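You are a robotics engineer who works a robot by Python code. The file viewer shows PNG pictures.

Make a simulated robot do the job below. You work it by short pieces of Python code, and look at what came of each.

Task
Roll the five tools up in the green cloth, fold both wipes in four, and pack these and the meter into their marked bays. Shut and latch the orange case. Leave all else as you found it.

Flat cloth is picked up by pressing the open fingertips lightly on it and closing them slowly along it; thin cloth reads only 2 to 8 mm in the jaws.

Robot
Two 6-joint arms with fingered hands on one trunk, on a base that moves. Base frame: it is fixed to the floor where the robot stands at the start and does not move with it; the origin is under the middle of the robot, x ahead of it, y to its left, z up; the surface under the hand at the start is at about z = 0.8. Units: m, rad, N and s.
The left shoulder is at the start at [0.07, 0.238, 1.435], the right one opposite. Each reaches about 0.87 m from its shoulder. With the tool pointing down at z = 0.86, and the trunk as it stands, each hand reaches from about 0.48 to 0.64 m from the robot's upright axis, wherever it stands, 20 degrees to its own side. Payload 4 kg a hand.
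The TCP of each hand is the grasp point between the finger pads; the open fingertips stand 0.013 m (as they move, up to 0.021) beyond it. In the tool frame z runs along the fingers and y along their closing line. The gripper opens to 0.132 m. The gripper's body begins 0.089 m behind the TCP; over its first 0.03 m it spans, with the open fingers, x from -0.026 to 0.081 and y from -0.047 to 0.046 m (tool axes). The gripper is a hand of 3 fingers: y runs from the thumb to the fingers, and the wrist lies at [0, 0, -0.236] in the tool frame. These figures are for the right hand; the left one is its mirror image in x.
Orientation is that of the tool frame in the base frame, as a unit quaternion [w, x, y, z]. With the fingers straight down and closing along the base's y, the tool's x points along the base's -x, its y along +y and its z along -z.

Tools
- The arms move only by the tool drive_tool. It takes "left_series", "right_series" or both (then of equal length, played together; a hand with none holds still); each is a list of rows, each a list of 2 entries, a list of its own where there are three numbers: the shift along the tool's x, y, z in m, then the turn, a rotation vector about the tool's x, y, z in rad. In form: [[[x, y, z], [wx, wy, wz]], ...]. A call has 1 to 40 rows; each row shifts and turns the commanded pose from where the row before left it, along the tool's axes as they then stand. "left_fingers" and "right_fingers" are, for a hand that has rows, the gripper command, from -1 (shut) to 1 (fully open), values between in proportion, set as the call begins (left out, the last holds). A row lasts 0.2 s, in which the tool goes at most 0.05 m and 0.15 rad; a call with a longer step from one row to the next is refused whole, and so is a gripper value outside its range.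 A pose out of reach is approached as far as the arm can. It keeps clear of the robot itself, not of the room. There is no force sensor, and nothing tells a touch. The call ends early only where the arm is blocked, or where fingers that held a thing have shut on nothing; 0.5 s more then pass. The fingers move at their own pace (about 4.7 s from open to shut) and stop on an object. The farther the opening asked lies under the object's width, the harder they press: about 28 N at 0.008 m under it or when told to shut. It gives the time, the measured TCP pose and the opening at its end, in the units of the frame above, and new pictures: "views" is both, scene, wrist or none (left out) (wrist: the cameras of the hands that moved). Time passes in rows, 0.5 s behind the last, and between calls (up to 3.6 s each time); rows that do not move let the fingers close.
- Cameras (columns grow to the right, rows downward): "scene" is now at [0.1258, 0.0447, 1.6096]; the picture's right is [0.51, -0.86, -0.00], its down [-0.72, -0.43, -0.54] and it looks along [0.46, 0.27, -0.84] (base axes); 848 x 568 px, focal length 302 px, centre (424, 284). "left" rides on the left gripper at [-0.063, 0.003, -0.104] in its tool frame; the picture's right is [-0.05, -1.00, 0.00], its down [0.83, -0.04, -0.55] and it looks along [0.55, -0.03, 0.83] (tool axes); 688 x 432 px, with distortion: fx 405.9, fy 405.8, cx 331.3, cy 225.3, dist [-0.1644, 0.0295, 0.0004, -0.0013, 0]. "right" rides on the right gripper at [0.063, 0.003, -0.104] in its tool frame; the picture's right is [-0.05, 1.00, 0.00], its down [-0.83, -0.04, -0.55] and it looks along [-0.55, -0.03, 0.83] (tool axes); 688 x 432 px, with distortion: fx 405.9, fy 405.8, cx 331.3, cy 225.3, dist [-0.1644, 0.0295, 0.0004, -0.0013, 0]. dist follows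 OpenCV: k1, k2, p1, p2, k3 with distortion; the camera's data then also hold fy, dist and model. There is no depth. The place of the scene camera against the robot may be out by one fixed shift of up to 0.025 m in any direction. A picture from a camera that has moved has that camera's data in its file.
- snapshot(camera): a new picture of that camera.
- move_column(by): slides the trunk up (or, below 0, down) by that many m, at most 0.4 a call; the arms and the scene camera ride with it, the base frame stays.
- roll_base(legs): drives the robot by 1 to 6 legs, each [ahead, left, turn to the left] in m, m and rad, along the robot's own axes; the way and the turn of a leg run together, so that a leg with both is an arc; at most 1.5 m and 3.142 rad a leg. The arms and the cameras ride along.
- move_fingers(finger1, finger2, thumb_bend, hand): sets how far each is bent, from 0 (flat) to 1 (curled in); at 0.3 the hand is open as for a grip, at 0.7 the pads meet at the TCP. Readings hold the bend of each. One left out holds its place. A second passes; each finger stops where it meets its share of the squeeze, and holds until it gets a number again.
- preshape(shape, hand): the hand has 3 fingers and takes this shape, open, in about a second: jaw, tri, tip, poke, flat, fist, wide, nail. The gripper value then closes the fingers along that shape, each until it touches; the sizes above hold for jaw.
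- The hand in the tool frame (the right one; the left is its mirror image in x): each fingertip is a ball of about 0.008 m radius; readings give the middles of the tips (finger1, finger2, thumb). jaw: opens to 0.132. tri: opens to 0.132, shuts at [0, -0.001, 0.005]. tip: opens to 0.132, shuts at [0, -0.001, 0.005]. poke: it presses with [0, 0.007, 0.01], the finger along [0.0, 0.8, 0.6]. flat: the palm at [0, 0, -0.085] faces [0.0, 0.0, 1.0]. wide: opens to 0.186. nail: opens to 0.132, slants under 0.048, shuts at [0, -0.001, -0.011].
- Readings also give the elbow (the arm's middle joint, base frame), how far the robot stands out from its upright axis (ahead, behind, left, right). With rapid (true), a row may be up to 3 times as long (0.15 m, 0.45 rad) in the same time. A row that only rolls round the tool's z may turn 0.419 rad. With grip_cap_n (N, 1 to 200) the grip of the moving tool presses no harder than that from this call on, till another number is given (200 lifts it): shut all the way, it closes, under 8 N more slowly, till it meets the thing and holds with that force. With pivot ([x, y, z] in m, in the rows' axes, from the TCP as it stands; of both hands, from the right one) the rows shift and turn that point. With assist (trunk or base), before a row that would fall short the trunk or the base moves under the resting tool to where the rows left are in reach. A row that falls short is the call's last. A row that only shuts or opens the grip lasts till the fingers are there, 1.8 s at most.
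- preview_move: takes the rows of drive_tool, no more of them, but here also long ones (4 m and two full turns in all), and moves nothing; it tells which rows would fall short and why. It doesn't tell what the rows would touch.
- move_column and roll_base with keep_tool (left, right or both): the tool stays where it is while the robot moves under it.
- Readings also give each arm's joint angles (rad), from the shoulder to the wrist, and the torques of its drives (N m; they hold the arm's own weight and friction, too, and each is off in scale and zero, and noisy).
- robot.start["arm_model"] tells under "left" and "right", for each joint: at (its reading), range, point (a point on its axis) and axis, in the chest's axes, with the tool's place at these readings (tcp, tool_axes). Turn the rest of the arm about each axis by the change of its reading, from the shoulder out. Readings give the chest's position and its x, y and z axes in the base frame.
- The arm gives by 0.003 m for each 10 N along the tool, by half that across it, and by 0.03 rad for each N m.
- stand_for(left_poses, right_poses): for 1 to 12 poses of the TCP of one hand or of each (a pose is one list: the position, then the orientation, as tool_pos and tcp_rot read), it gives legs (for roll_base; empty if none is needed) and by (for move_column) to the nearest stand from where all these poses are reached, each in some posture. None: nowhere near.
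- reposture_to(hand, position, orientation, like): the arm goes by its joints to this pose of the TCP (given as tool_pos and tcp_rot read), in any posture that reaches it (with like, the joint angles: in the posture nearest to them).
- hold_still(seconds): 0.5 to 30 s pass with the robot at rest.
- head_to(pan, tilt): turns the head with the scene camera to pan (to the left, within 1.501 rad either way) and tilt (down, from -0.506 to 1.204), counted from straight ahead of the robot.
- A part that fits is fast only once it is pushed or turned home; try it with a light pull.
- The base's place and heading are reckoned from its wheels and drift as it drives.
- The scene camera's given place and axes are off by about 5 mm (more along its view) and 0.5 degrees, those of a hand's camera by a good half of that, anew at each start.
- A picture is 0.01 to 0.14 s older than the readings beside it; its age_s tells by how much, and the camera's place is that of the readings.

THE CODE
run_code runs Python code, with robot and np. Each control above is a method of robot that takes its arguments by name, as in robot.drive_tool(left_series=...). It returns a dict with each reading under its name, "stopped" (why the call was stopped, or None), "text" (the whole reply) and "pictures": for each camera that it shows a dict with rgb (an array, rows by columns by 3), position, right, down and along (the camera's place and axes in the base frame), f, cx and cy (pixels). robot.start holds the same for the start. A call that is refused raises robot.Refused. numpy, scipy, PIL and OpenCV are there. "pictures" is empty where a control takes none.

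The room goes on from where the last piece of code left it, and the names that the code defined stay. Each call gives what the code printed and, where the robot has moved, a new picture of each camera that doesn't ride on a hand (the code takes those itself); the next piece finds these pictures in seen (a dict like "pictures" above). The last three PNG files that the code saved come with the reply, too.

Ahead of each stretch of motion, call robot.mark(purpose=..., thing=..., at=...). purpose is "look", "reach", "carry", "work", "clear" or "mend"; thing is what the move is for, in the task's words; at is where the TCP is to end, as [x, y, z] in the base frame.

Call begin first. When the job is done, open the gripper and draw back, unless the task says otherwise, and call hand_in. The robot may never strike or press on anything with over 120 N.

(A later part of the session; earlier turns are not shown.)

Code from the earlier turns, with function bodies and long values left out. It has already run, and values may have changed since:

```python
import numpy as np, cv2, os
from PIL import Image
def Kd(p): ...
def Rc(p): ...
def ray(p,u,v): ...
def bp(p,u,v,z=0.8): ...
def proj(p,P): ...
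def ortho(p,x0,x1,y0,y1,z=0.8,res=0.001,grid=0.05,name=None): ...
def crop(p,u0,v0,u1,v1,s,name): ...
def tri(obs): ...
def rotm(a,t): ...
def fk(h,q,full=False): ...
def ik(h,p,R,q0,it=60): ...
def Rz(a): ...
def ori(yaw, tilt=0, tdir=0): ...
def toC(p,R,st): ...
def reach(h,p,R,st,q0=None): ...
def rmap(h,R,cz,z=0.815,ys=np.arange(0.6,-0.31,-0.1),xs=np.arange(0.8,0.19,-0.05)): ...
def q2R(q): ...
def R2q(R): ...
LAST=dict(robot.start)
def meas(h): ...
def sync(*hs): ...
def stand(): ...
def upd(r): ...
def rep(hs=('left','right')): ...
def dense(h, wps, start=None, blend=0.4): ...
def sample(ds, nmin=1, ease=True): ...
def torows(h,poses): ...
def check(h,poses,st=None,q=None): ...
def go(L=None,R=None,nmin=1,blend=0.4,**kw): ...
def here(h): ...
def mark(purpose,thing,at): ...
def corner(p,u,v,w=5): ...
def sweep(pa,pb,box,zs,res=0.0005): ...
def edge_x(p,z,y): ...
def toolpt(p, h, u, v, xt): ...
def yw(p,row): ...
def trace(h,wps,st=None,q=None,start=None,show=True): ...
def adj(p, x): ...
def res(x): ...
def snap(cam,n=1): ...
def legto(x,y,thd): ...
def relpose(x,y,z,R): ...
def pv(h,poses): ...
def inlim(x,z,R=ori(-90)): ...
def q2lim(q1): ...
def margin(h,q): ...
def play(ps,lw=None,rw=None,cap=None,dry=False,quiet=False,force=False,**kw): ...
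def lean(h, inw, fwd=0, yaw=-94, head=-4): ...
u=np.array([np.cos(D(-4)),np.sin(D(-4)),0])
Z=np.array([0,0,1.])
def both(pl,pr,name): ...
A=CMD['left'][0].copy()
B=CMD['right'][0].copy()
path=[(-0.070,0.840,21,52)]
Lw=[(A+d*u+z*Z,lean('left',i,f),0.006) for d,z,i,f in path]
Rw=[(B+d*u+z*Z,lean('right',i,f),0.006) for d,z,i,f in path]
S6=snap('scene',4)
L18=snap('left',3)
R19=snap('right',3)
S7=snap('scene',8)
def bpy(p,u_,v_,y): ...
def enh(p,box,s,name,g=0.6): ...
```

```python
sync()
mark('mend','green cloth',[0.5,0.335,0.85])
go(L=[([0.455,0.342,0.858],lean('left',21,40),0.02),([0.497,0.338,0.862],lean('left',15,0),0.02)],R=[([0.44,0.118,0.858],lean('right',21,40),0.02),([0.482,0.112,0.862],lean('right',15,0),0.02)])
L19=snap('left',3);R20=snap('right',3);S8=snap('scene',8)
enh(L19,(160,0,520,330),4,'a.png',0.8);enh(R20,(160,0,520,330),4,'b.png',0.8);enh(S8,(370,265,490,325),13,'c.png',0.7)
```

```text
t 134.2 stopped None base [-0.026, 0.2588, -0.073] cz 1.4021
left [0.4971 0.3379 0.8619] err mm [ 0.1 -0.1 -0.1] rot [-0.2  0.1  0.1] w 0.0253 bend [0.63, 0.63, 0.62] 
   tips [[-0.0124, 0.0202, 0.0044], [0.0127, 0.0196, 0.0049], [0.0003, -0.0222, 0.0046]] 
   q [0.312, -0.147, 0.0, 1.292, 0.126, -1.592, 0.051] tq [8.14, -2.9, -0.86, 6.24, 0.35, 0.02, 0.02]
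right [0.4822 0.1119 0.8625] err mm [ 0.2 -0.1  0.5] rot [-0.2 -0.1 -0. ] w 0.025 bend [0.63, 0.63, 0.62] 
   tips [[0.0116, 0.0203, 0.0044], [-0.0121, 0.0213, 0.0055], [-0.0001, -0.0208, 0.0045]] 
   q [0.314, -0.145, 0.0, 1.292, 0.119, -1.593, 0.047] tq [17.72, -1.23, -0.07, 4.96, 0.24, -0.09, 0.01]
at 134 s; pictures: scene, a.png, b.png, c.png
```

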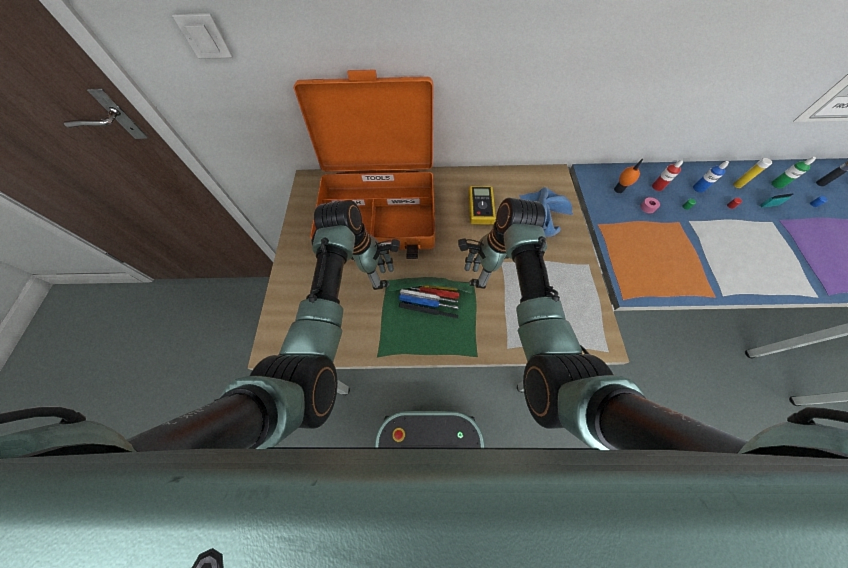

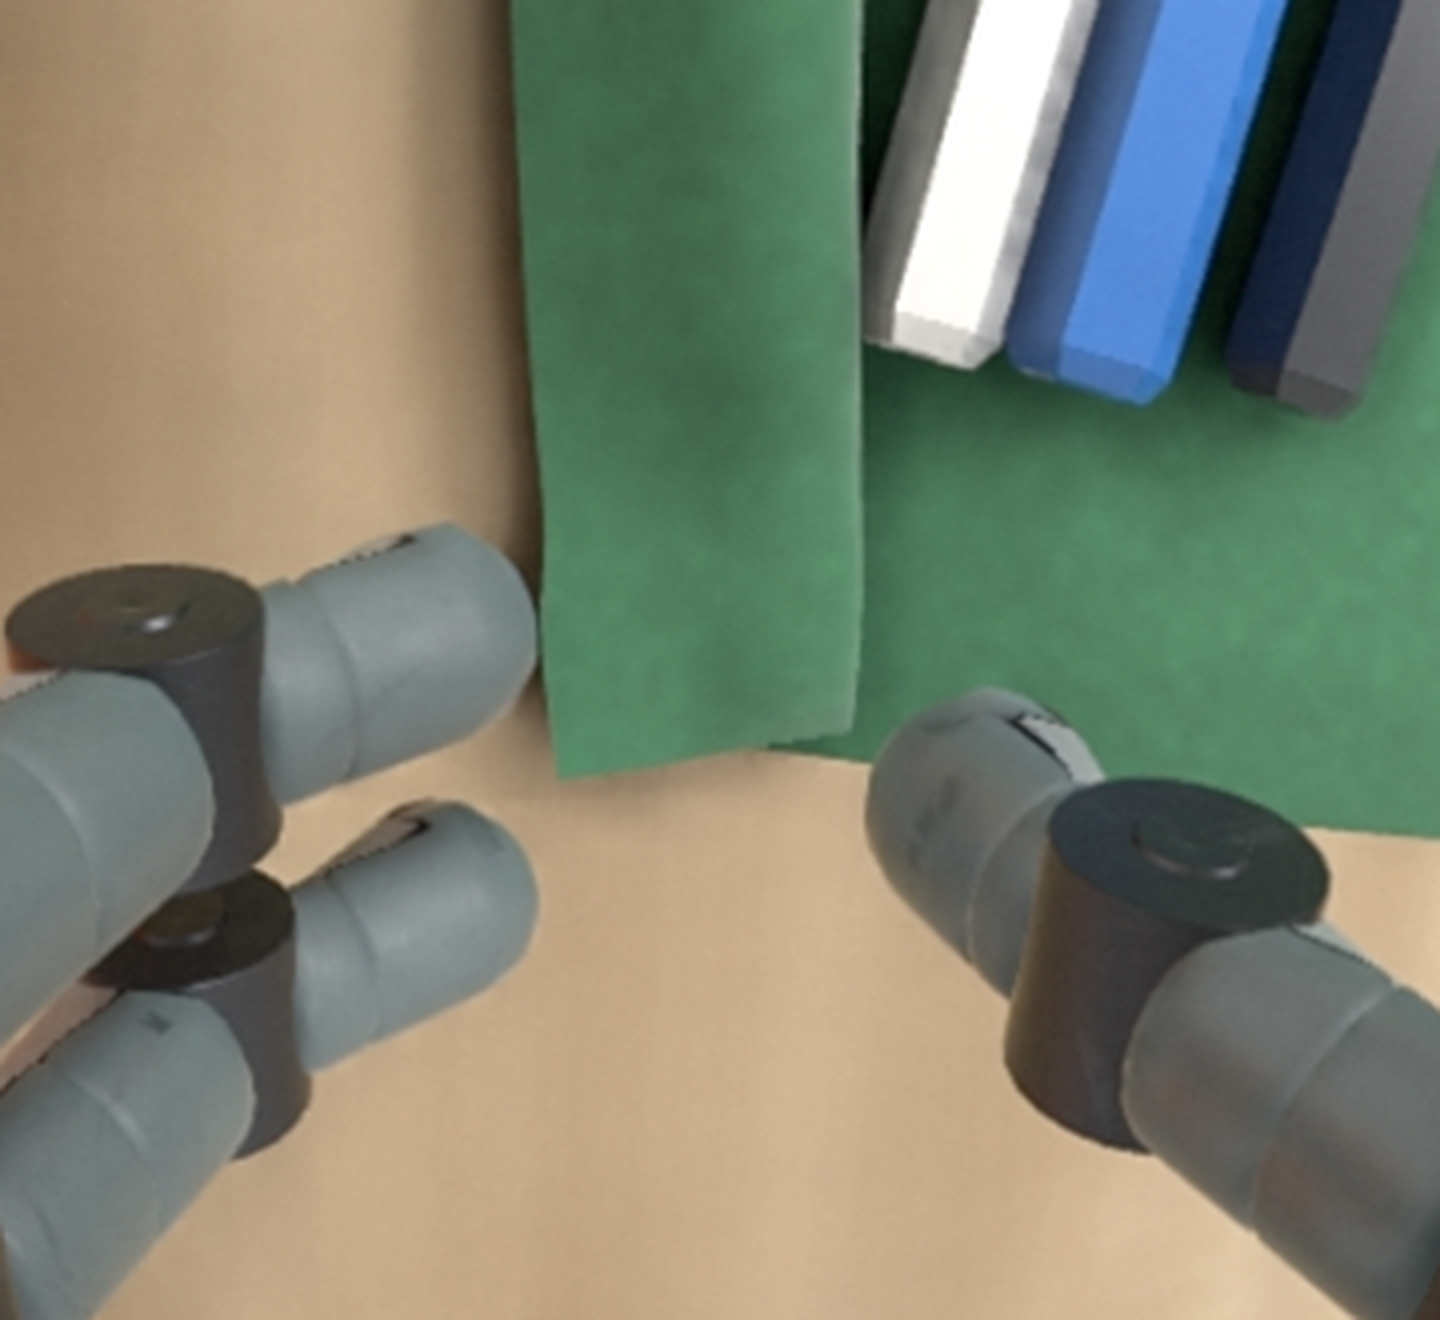

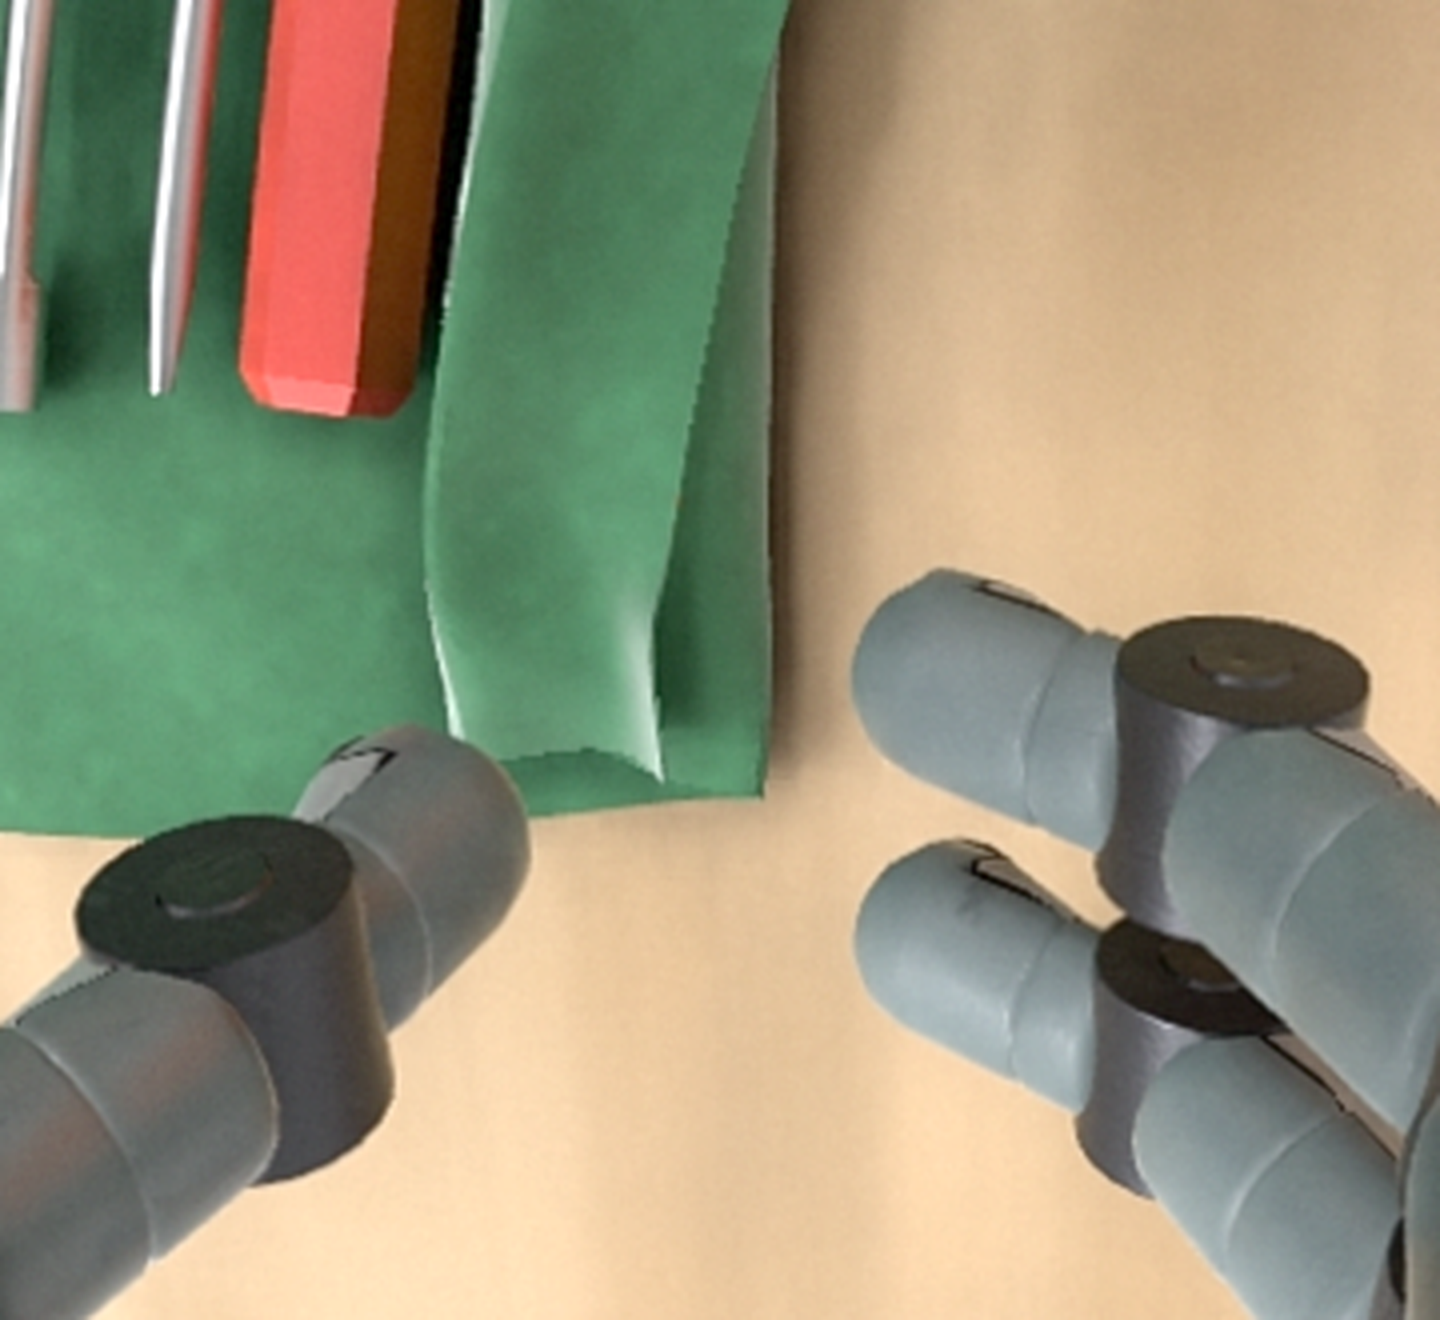

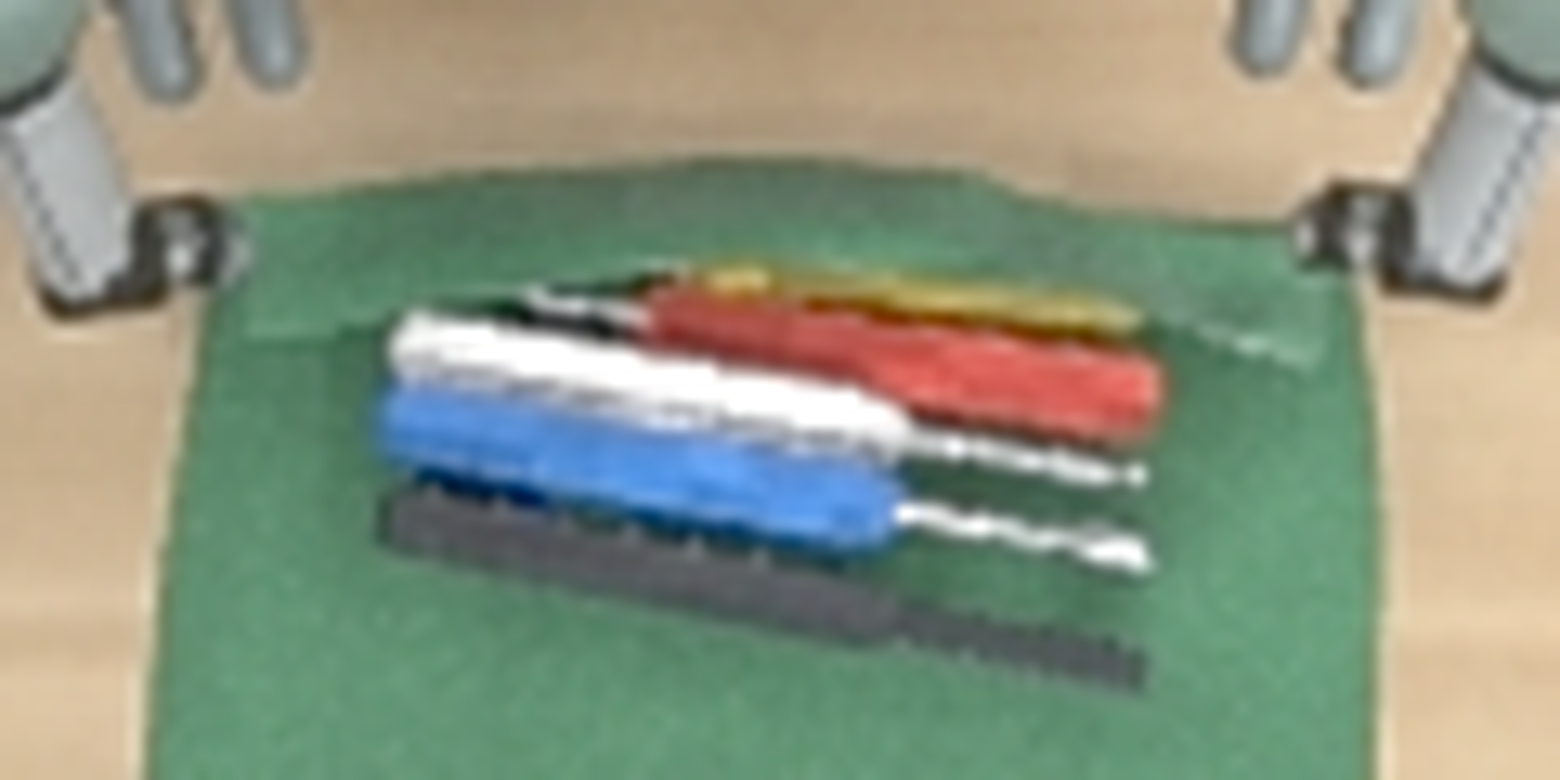

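```python
print('L corner',tri([(L18,316.9,209.4),(L19,299.3,194.3)]))
print('L ridge end',tri([(L18,373.8,207.8),(L19,160+850/4,733/4)]))
print('L pocket',bp(L19,160+765/4,747/4,0.803))
print('R corner',tri([(R19,335.5,226.4),(R20,325.5,195)]))
print('R side mid',tri([(R19,240+400/5.5,1210/5.5),(R20,160+590/4,750/4)]))
print('R pocket',bp(R20,160+764/4,797/4,0.803),bp(R20,160+770/4,400/4,0.806))
for z in(0.81,0.82,0.83):
    print(z,'R edge',[bp(R20,160+a/4,b/4,z).round(3)[:2] for a,b in((662,780),(655,620),(700,400),(790,0))],'ridge',[bp(R20,160+a/4,b/4,z).round(3)[:2] for a,b in((450,735),(425,500),(480,0))])
    print(z,'L edge',[bp(L19,160+a/4,b/4,z).round(3)[:2] for a,b in((557,777),(535,420),(511,0))],'ridge',[bp(L19,160+a/4,b/4,z).round(3)[:2] for a,b in((853,730),(862,400),(863,0))])
    print(z,'scene edge',[bp(S8,370+a/13,265+b/13,z).round(3)[:2] for a,b in((250,200),(500,175),(800,158),(980,180),(1150,222))])
```

```text
L corner (array([0.51106302, 0.34875644, 0.80700888]), [array([ 0. , -0.2]), array([-0. ,  0.2])])
L ridge end (array([0.47869902, 0.34518456, 0.80319019]), [array([-0. , -0.1]), array([-0., -0.])])
L pocket [0.48814262 0.34665682 0.803     ]
R corner (array([0.47865786, 0.1067466 , 0.81479235]), [array([-0.2, -1.1]), array([-0. ,  1.1])])
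R side mid (array([0.4712355 , 0.11023391, 0.80953458]), [array([0.1, 0.5]), array([ 0. , -0.5])])
R pocket [0.48907482 0.10098507 0.803     ] [0.49413639 0.14380329 0.806     ]
0.81 R edge [array([0.478, 0.106]), array([0.48 , 0.123]), array([0.487, 0.145]), array([0.5  , 0.182])] ridge [array([0.457, 0.114]), array([0.458, 0.138]), array([0.471, 0.186])]
0.81 L edge [array([0.511, 0.348]), array([0.512, 0.31 ]), array([0.513, 0.27 ])] ridge [array([0.479, 0.343]), array([0.479, 0.309]), array([0.479, 0.27 ])]
0.81 scene edge [array([0.505, 0.323]), array([0.507, 0.269]), array([0.507, 0.203]), array([0.499, 0.164]), array([0.486, 0.129])]
0.82 R edge [array([0.479, 0.109]), array([0.48 , 0.125]), array([0.487, 0.145]), array([0.499, 0.18 ])] ridge [array([0.459, 0.116]), array([0.46 , 0.139]), array([0.472, 0.183])]
0.82 L edge [array([0.51 , 0.345]), array([0.511, 0.31 ]), array([0.512, 0.272])] ridge [array([0.48 , 0.341]), array([0.48 , 0.309]), array([0.48 , 0.272])]
0.82 scene edge [array([0.5  , 0.323]), array([0.502, 0.269]), array([0.502, 0.204]), array([0.493, 0.166]), array([0.481, 0.13 ])]
0.83 R edge [array([0.48 , 0.111]), array([0.481, 0.126]), array([0.487, 0.145]), array([0.499, 0.178])] ridge [array([0.46 , 0.118]), array([0.462, 0.139]), array([0.473, 0.181])]
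0.83 L edge [array([0.509, 0.343]), array([0.51, 0.31]), array([0.511, 0.274])] ridge [array([0.481, 0.339]), array([0.481, 0.309]), array([0.481, 0.274])]
0.83 scene edge [array([0.494, 0.322]), array([0.497, 0.268]), array([0.496, 0.205]), array([0.488, 0.167]), array([0.476, 0.132])]
at 134 s; pictures: none, as the robot has not moved
```

```python
def tip(h,P,R,i):
    return (np.array(P)-R@np.array(LAST[h+'_fingertips'][i]),R)
mark('mend','green cloth',[0.55,0.33,0.813])
upd(robot.move_column(by=-0.027));sync()
def tw(h,P,R,s): 
    p,R=tip(h,P,R,1); return (p,R,s)
Lw=[tw('left',[0.501,0.336,0.818],lean('left',14,-4),0.012),tw('left',[0.501,0.336,0.8085],lean('left',14,-4),0.005)]
Rw=[tw('right',[0.473,0.122,0.822],lean('right',16,-4),0.012),tw('right',[0.473,0.122,0.8115],lean('right',16,-4),0.005)]
go(L=Lw,R=Rw)
L20=snap('left',1);R21=snap('right',1);both(L20,R21,'a.png')
```

```text
left 6 rows; margin, ik err, q (np.float64(0.002), np.float64(0.0001), array([ 0.33, -0.17,  0.  ,  1.2 ,  0.09, -1.59,  0.07]))
right 6 rows; margin, ik err, q (np.float64(-0.011), np.float64(0.0001), array([ 0.28, -0.18,  0.  ,  1.27,  0.11, -1.61,  0.06]))
left hand would fall short: row 3, 4 (row 3: the arm would meet the robot's body; short by 0.003 m and 0.017 rad; the last pose is in reach with the trunk moved by 0.05 m; with assist the robot looks for a place from which the rows are in reach)
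right hand would fall short: row 3, 4 (row 3: the arm would meet the robot's body; short by 0.01 m and 0.017 rad; the last pose is in reach with the trunk moved by 0.05 m; with assist the robot looks for a place from which the rows are in reach)
left fingertips at the last pose, as now bent (base frame): [[0.5, 0.312, 0.814], [0.501, 0.335, 0.809], [0.
Traceback (most recent call last):
  File "code60", line 10, in <module>
    go(L=Lw,R=Rw)
    ~~^^^^^^^^^^^
  File "code7", line 81, in go
    return play(sample(ds,nmin),**kw)
  File "code50", line 12, in play
    if not ok and not force: raise RuntimeError('not reachable')
                             ^^^^^^^^^^^^^^^^^^^^^^^^^^^^^^^^^^^
RuntimeError: not reachable
at 135 s; pictures: scene
```

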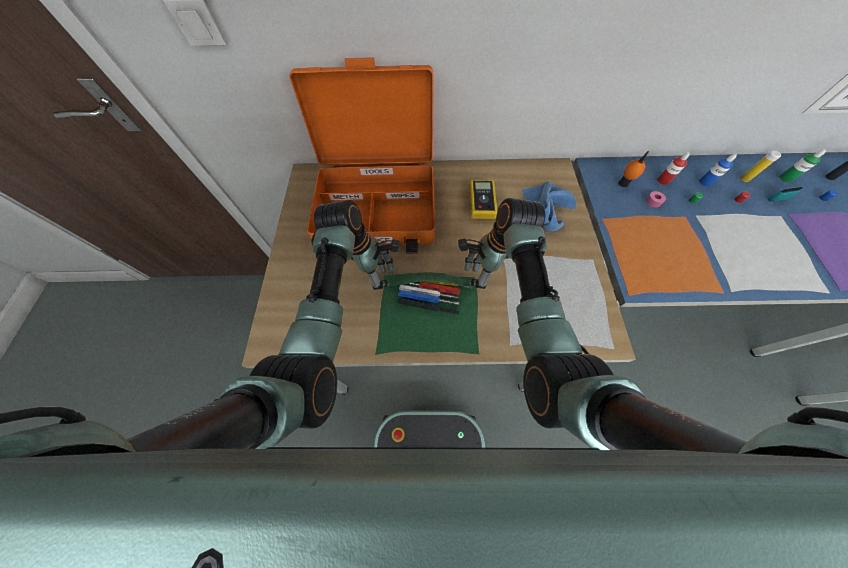

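```python
Lw=[tw('left',[0.501,0.337,0.818],lean('left',19,-4),0.012),tw('left',[0.501,0.337,0.8085],lean('left',19,-4),0.005)]
Rw=[tw('right',[0.472,0.118,0.822],lean('right',22,-4),0.012),tw('right',[0.472,0.118,0.8115],lean('right',22,-4),0.005)]
go(L=Lw,R=Rw)
L20=snap('left',1);R21=snap('right',1);both(L20,R21,'a.png')
```

```text
t 136.8 stopped None base [-0.026, 0.2588, -0.073] cz 1.3757
left [0.4823 0.3275 0.8198] err mm [ 0.9 -0.4  1.2] rot [ 0.1 -0.2 -0. ] w 0.0253 bend [0.63, 0.64, 0.62] 
   tips [[-0.0124, 0.0202, 0.0044], [0.0119, 0.0186, 0.0054], [0.0003, -0.0222, 0.0046]] 
   q [0.325, -0.131, 0.0, 1.21, 0.208, -1.585, 0.054] tq [7.0, -3.08, -0.83, 4.84, 0.06, -0.09, 0.03]
right [0.4519 0.1282 0.823 ] err mm [-0.2 -0.4  0.4] rot [-0.   0.1 -0.3] w 0.025 bend [0.63, 0.63, 0.62] 
   tips [[0.0116, 0.0203, 0.0044], [-0.0121, 0.0213, 0.0055], [-0.0001, -0.0208, 0.0045]] 
   q [0.267, -0.113, 0.0, 1.29, 0.276, -1.609, 0.056] tq [17.19, -1.13, -0.09, 4.64, 0.3, 0.03, -0.05]
at 137 s; pictures: scene, a.png
```

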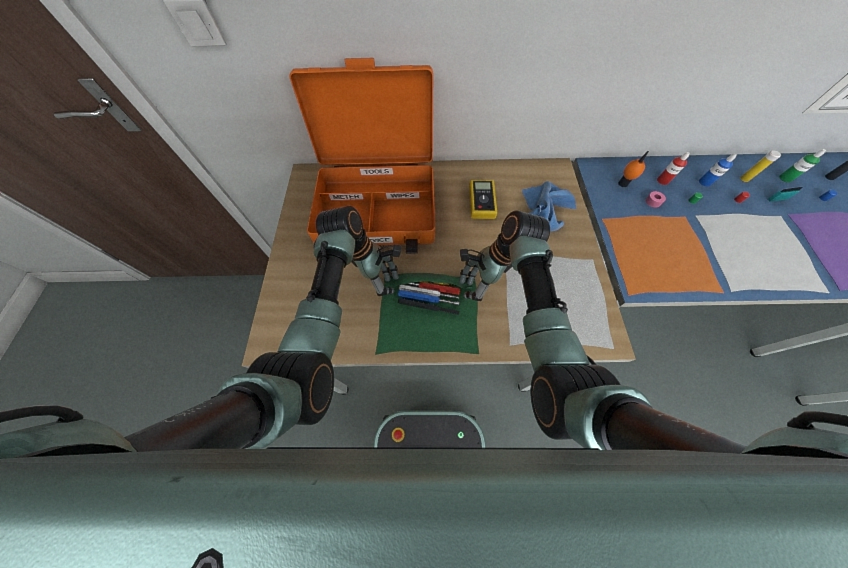

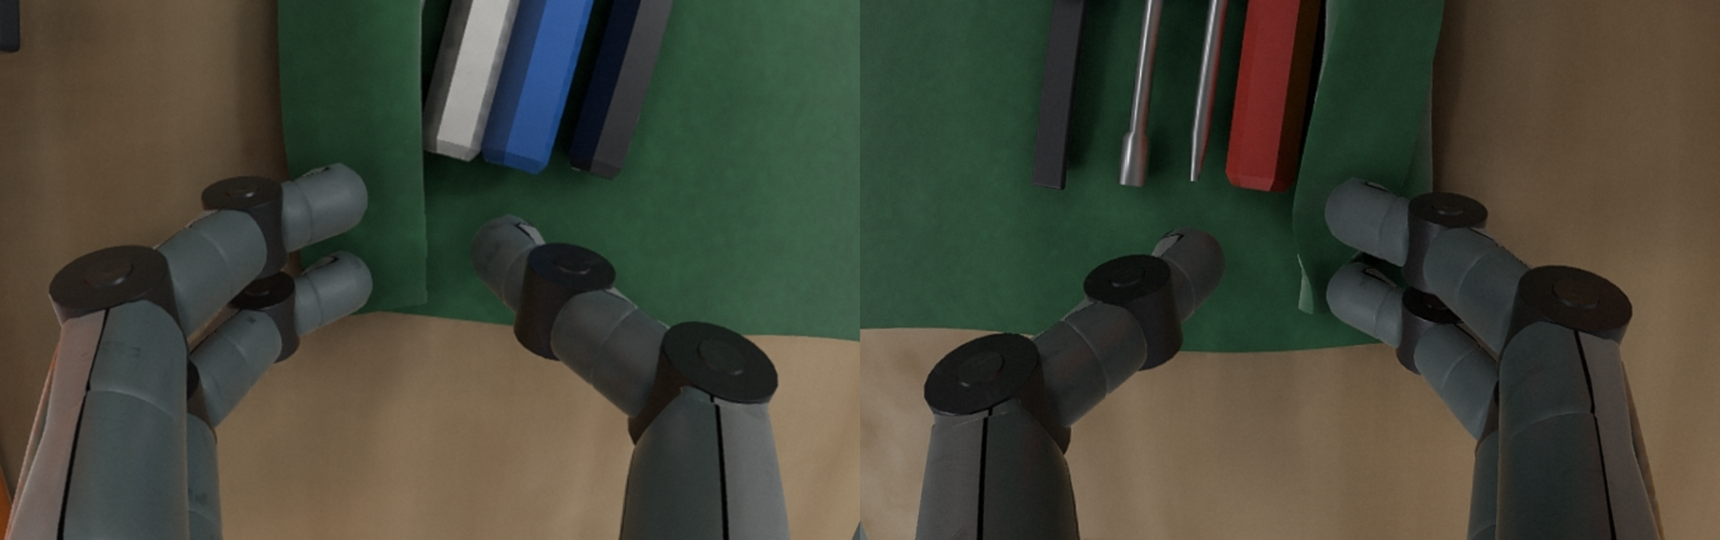

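```python
Lw=[tw('left',[0.502,0.337,0.8082],lean('left',19,-4),0.005),tw('left',[0.532,0.337,0.8082],lean('left',16,-4),0.01)]
Rw=[tw('right',[0.472,0.118,0.810],lean('right',22,-4),0.002),tw('right',[0.512,0.115,0.8085],lean('right',17,-4),0.01)]
go(L=Lw,R=Rw)
L20=snap('left',1);R21=snap('right',1);both(L20,R21,'a.png')
```

```text
t 138.7 stopped None base [-0.0261, 0.2588, -0.073] cz 1.3757
left [0.5131 0.3281 0.8193] err mm [-0.3 -0.2  1.4] rot [ 0.1 -0.1  0.2] w 0.025 bend [0.63, 0.63, 0.62] 
   tips [[-0.0124, 0.0202, 0.0044], [0.0121, 0.0201, 0.0052], [0.0003, -0.0222, 0.0046]] 
   q [0.449, -0.136, 0.0, 1.035, 0.161, -1.536, 0.065] tq [8.88, -2.07, -0.79, 5.0, 0.15, 0.67, -0.03]
right [0.4913 0.1262 0.8198] err mm [-0.8 -0.2  1. ] rot [-0.1 -0.  -0.2] w 0.0237 bend [0.63, 0.64, 0.62] 
   tips [[0.0116, 0.0203, 0.0044], [-0.0126, 0.0196, 0.0052], [-0.0001, -0.0208, 0.0045]] 
   q [0.419, -0.141, 0.0, 1.077, 0.169, -1.548, 0.066] tq [19.45, -1.4, -0.06, 4.12, 0.07, 0.31, -0.02]
at 139 s; pictures: scene, a.png
```

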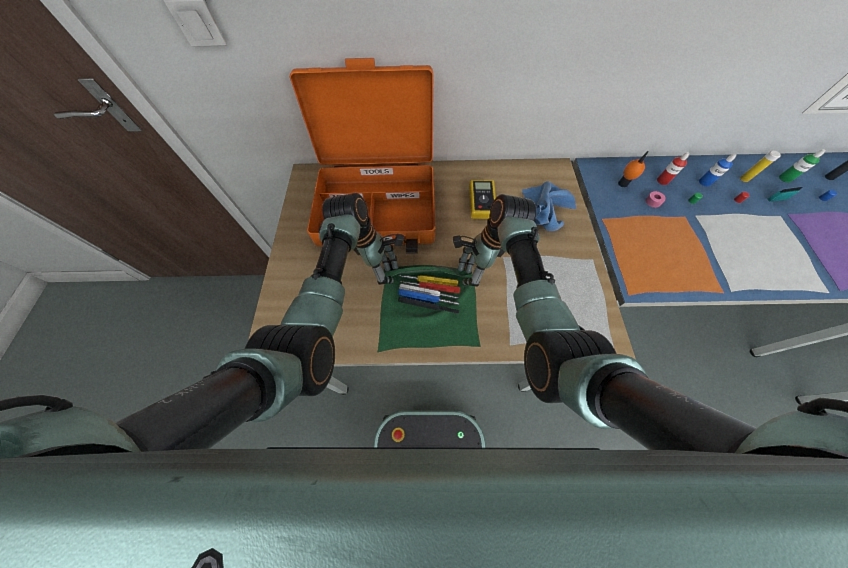

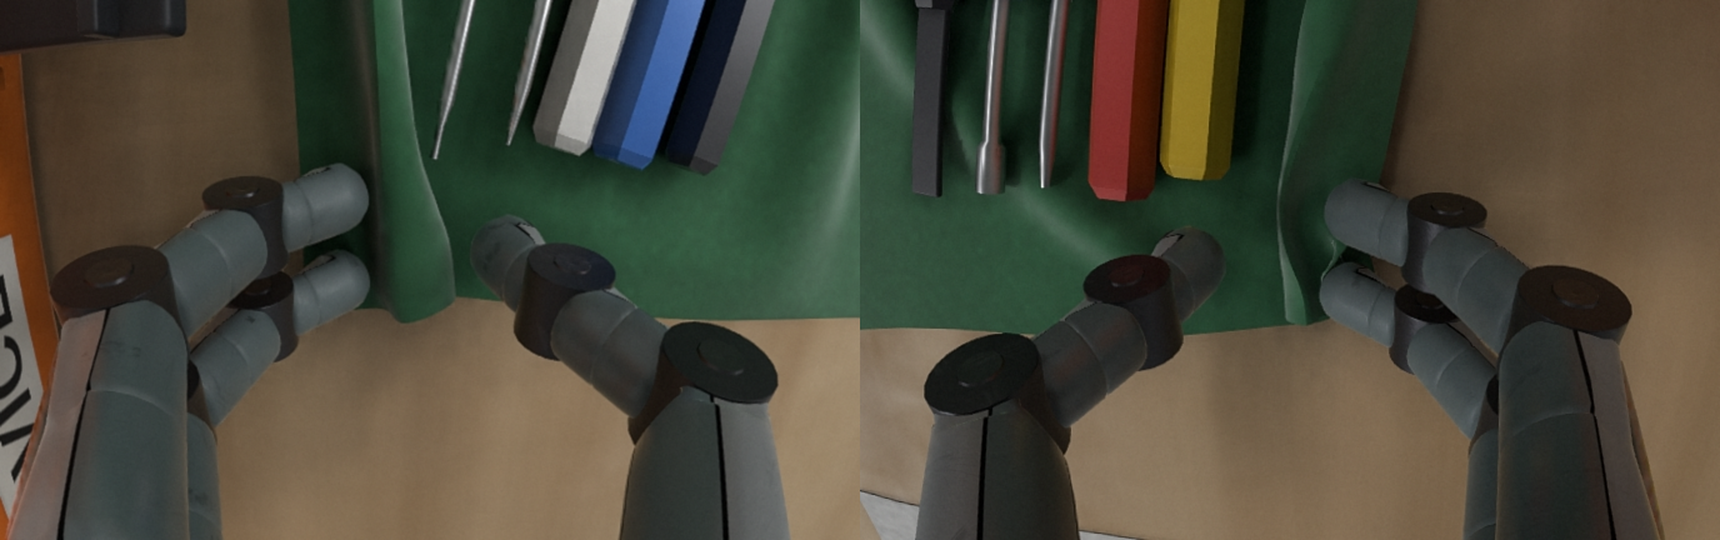

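```python
S9=snap('scene',8);R21=snap('right',3)
ortho(S9,0.26,0.60,0.04,0.42,z=0.803,res=0.0003,grid=0.02,name='c.png');enh(R21,(200,0,520,300),4,'b.png',0.7)
```

```text
at 139 s; pictures: c.png, b.png
```

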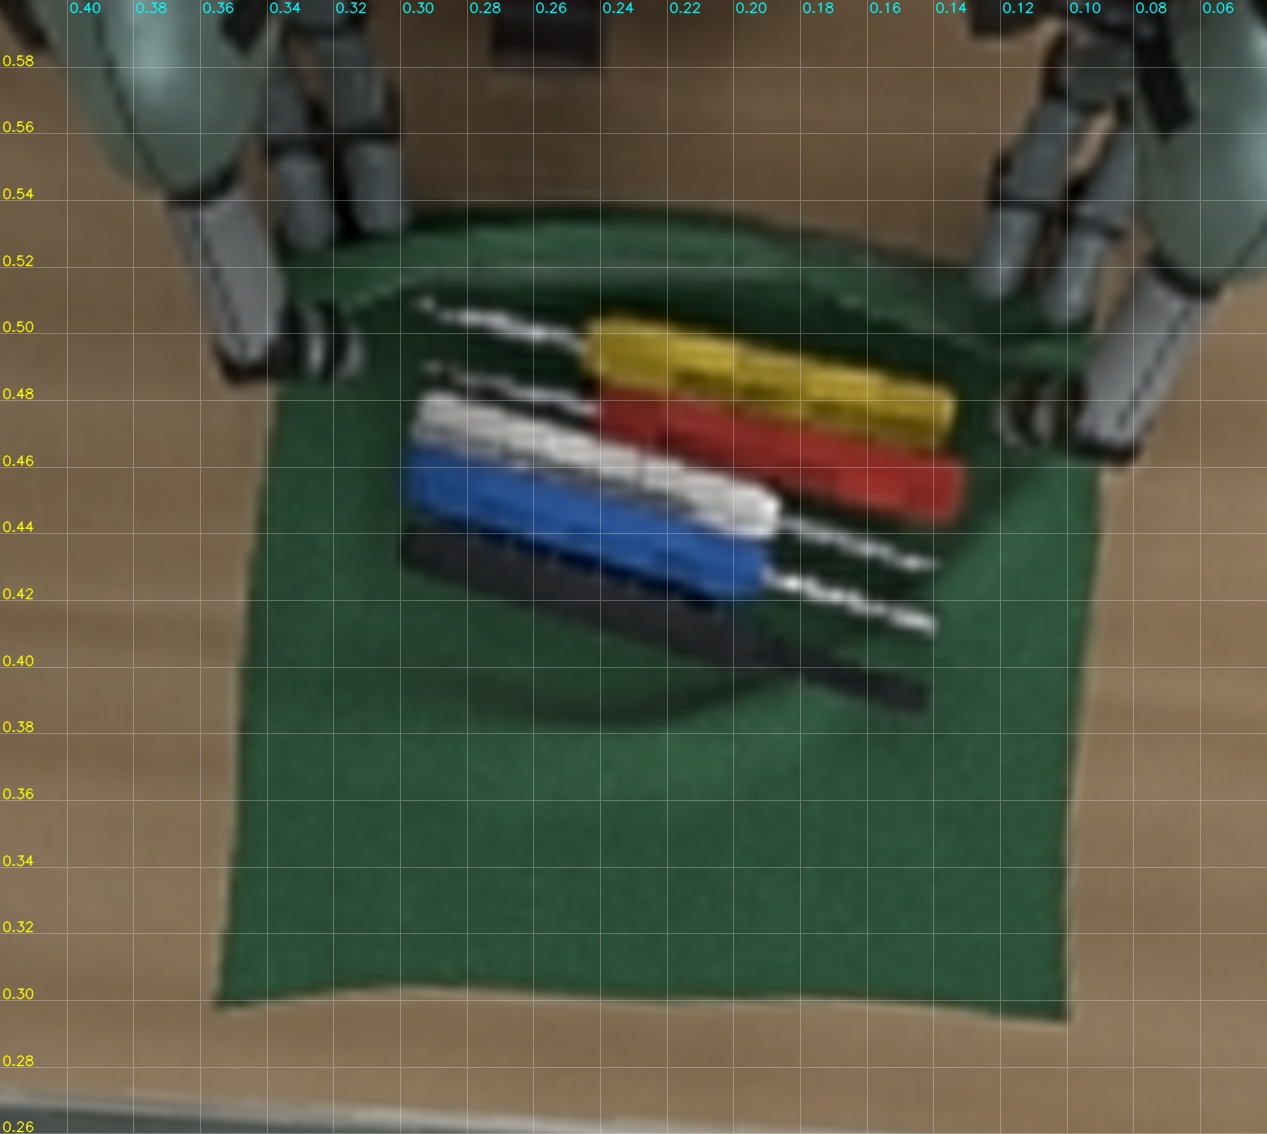

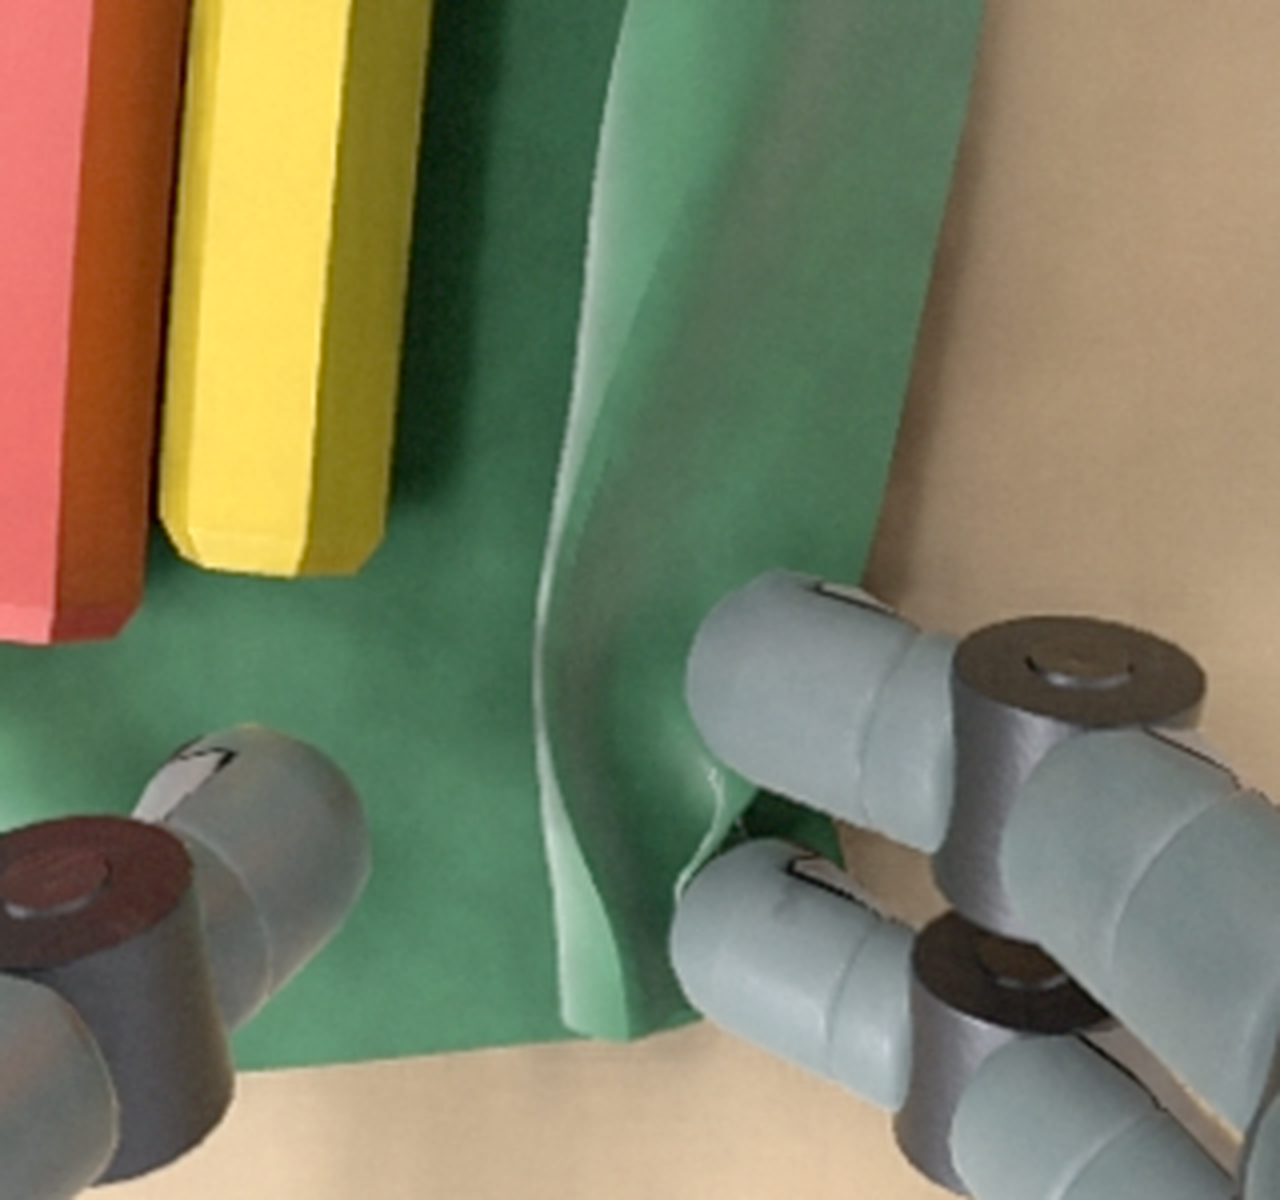

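```python
Lw=[tw('left',[0.540,0.3365,0.8082],lean('left',15,-4),0.006),tw('left',[0.571,0.335,0.8082],lean('left',10,-3),0.01)]
Rw=[tw('right',[0.512,0.115,0.828],lean('right',17,-4),0.01),tw('right',[0.53,0.13,0.84],lean('right',19,-3),0.01)]
go(L=Lw,R=Rw)
L20=snap('left',1);R21=snap('right',3);both(L20,R21,'a.png');S9=snap('scene',8)
ortho(S9,0.26,0.60,0.04,0.42,z=0.803,res=0.0003,grid=0.02,name='c.png');ortho(R21,0.44,0.60,0.06,0.22,z=0.804,res=0.0002,grid=0.02,name='b.png')
```

```text
t 140.3 stopped None base [-0.026, 0.2588, -0.073] cz 1.3756
left [0.551  0.3252 0.8176] err mm [ 0.4 -0.2  1.1] rot [ 0.2  0.1 -0. ] w 0.0256 bend [0.63, 0.63, 0.62] 
   tips [[-0.0124, 0.0202, 0.0044], [0.0121, 0.0201, 0.0052], [0.0003, -0.0222, 0.0046]] 
   q [0.616, -0.166, 0.0, 0.775, 0.04, -1.433, 0.098] tq [9.9, -3.13, -0.78, 5.46, 0.0, 0.51, -0.01]
right [0.5125 0.1412 0.8496] err mm [ 0.8 -0.3 -0.4] rot [-0.4  0.  -0.1] w 0.0243 bend [0.63, 0.63, 0.62] 
   tips [[0.0116, 0.0203, 0.0044], [-0.0121, 0.0202, 0.0056], [-0.0001, -0.0208, 0.0045]] 
   q [0.468, -0.162, 0.0, 1.089, 0.183, -1.587, 0.086] tq [19.67, -1.82, 0.12, 5.49, 0.26, 0.01, -0.05]
at 140 s; pictures: scene, a.png, c.png, b.png
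```

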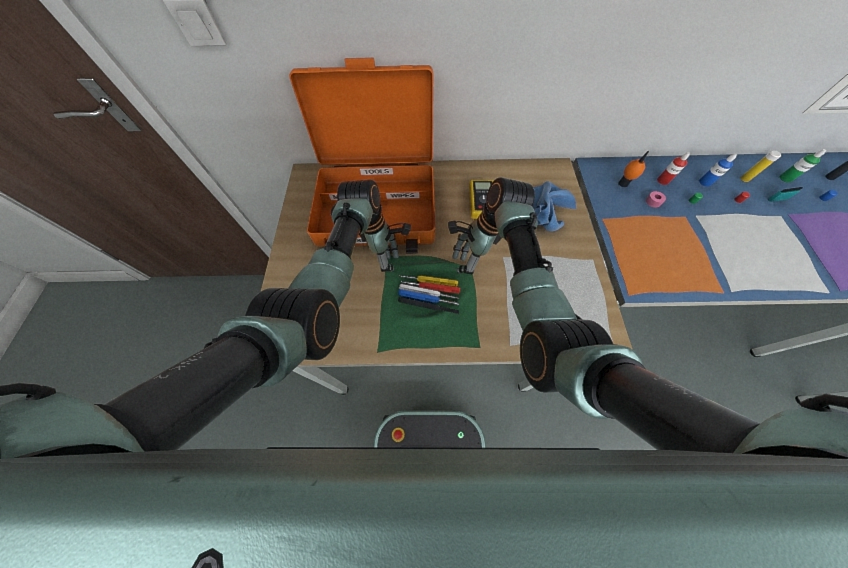

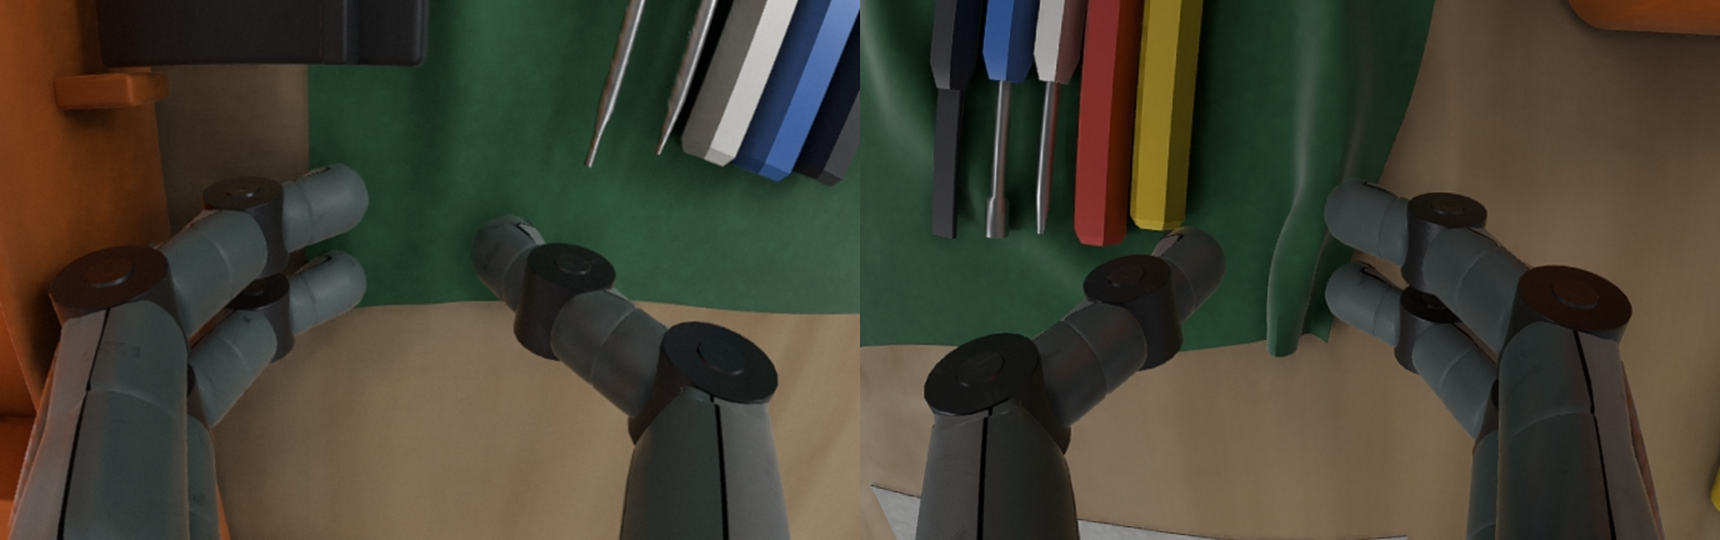

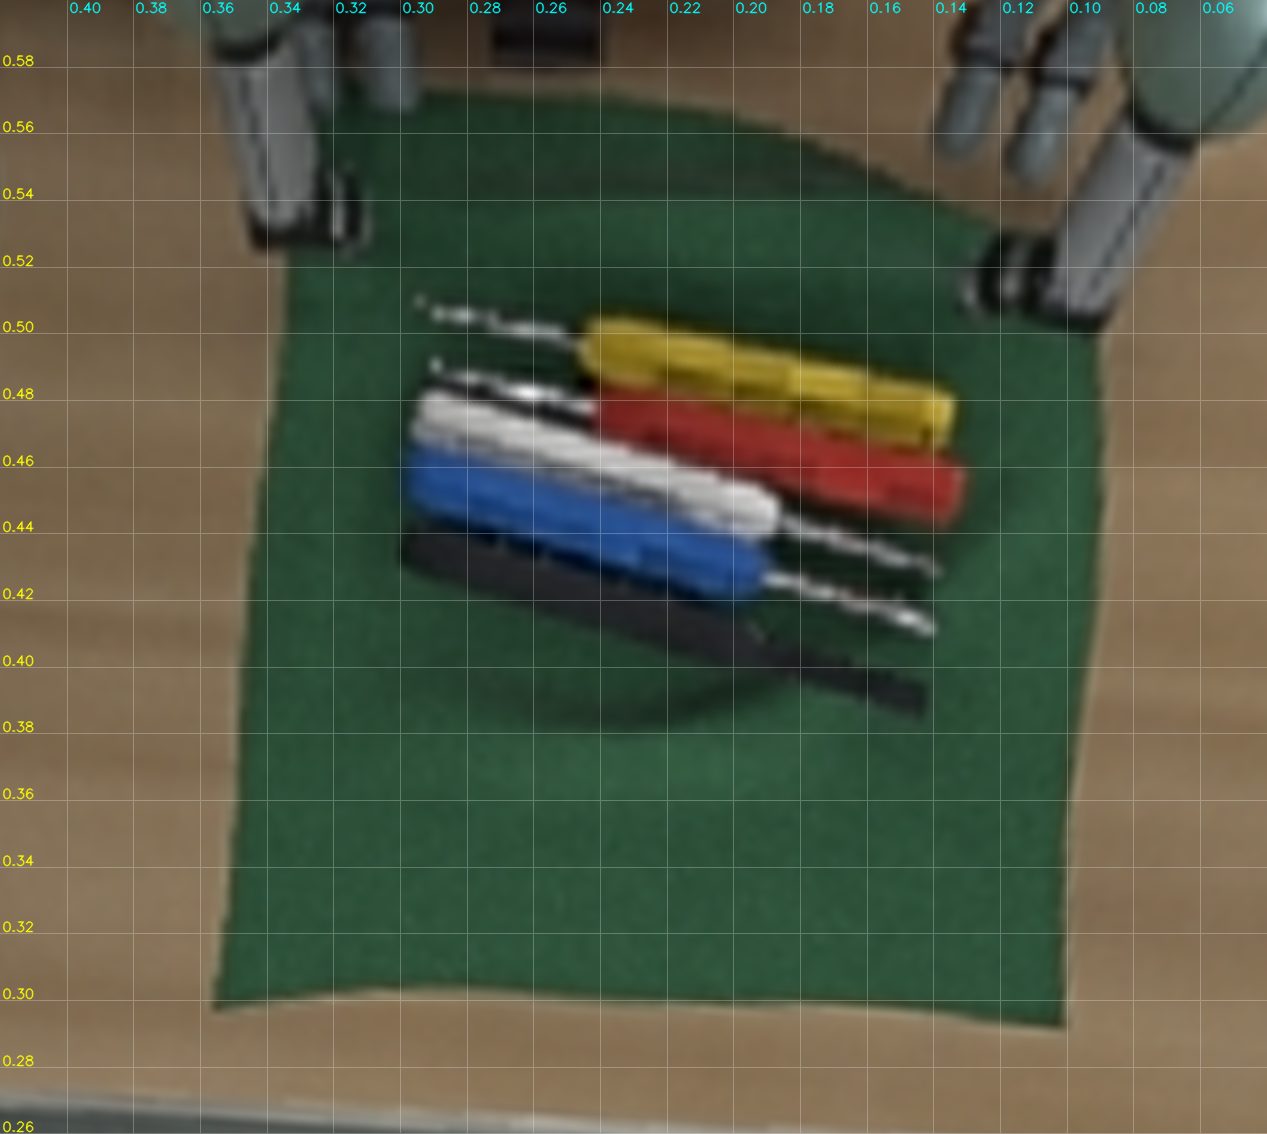

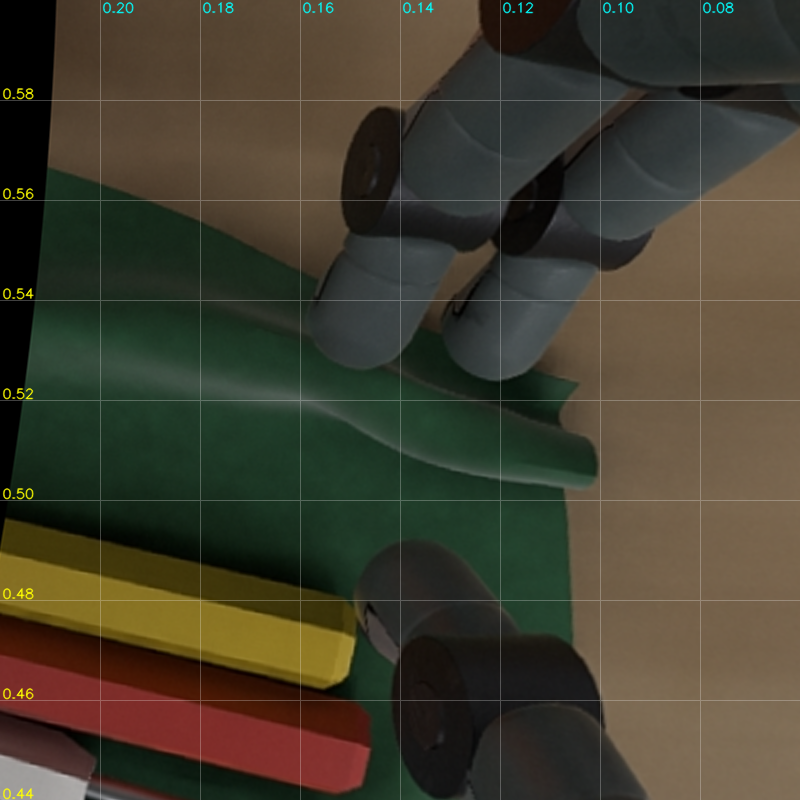

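```python
Rw=[tw('right',[0.535,0.128,0.822],lean('right',15,-4),0.015),tw('right',[0.5305,0.128,0.812],lean('right',15,-4),0.006),tw('right',[0.5305,0.128,0.8082],lean('right',15,-4),0.004)]
go(R=Rw,quiet=True)
go(R=[tw('right',[0.570,0.120,0.8082],lean('right',9,-2),0.008)])
R21=snap('right',3);S9=snap('scene',8)
ortho(S9,0.26,0.60,0.04,0.42,z=0.803,res=0.0003,grid=0.02,name='c.png');ortho(R21,0.44,0.62,0.06,0.22,z=0.802,res=0.0002,grid=0.02,name='b.png')
```

```text
t 143.1 stopped None base [-0.0261, 0.2588, -0.073] cz 1.3756
right [0.5508 0.1326 0.8167] err mm [-0.1  0.2  0.4] rot [ 0.1  0.  -0.1] w 0.024 bend [0.63, 0.63, 0.62] 
   tips [[0.0116, 0.0203, 0.0044], [-0.0117, 0.0184, 0.0039], [-0.0001, -0.0208, 0.0045]] 
   q [0.682, -0.19, 0.0, 0.654, 0.016, -1.356, 0.122] tq [22.21, -1.9, 0.09, 4.88, 0.08, 0.11, -0.09]
at 143 s; pictures: scene, c.png, b.png
```

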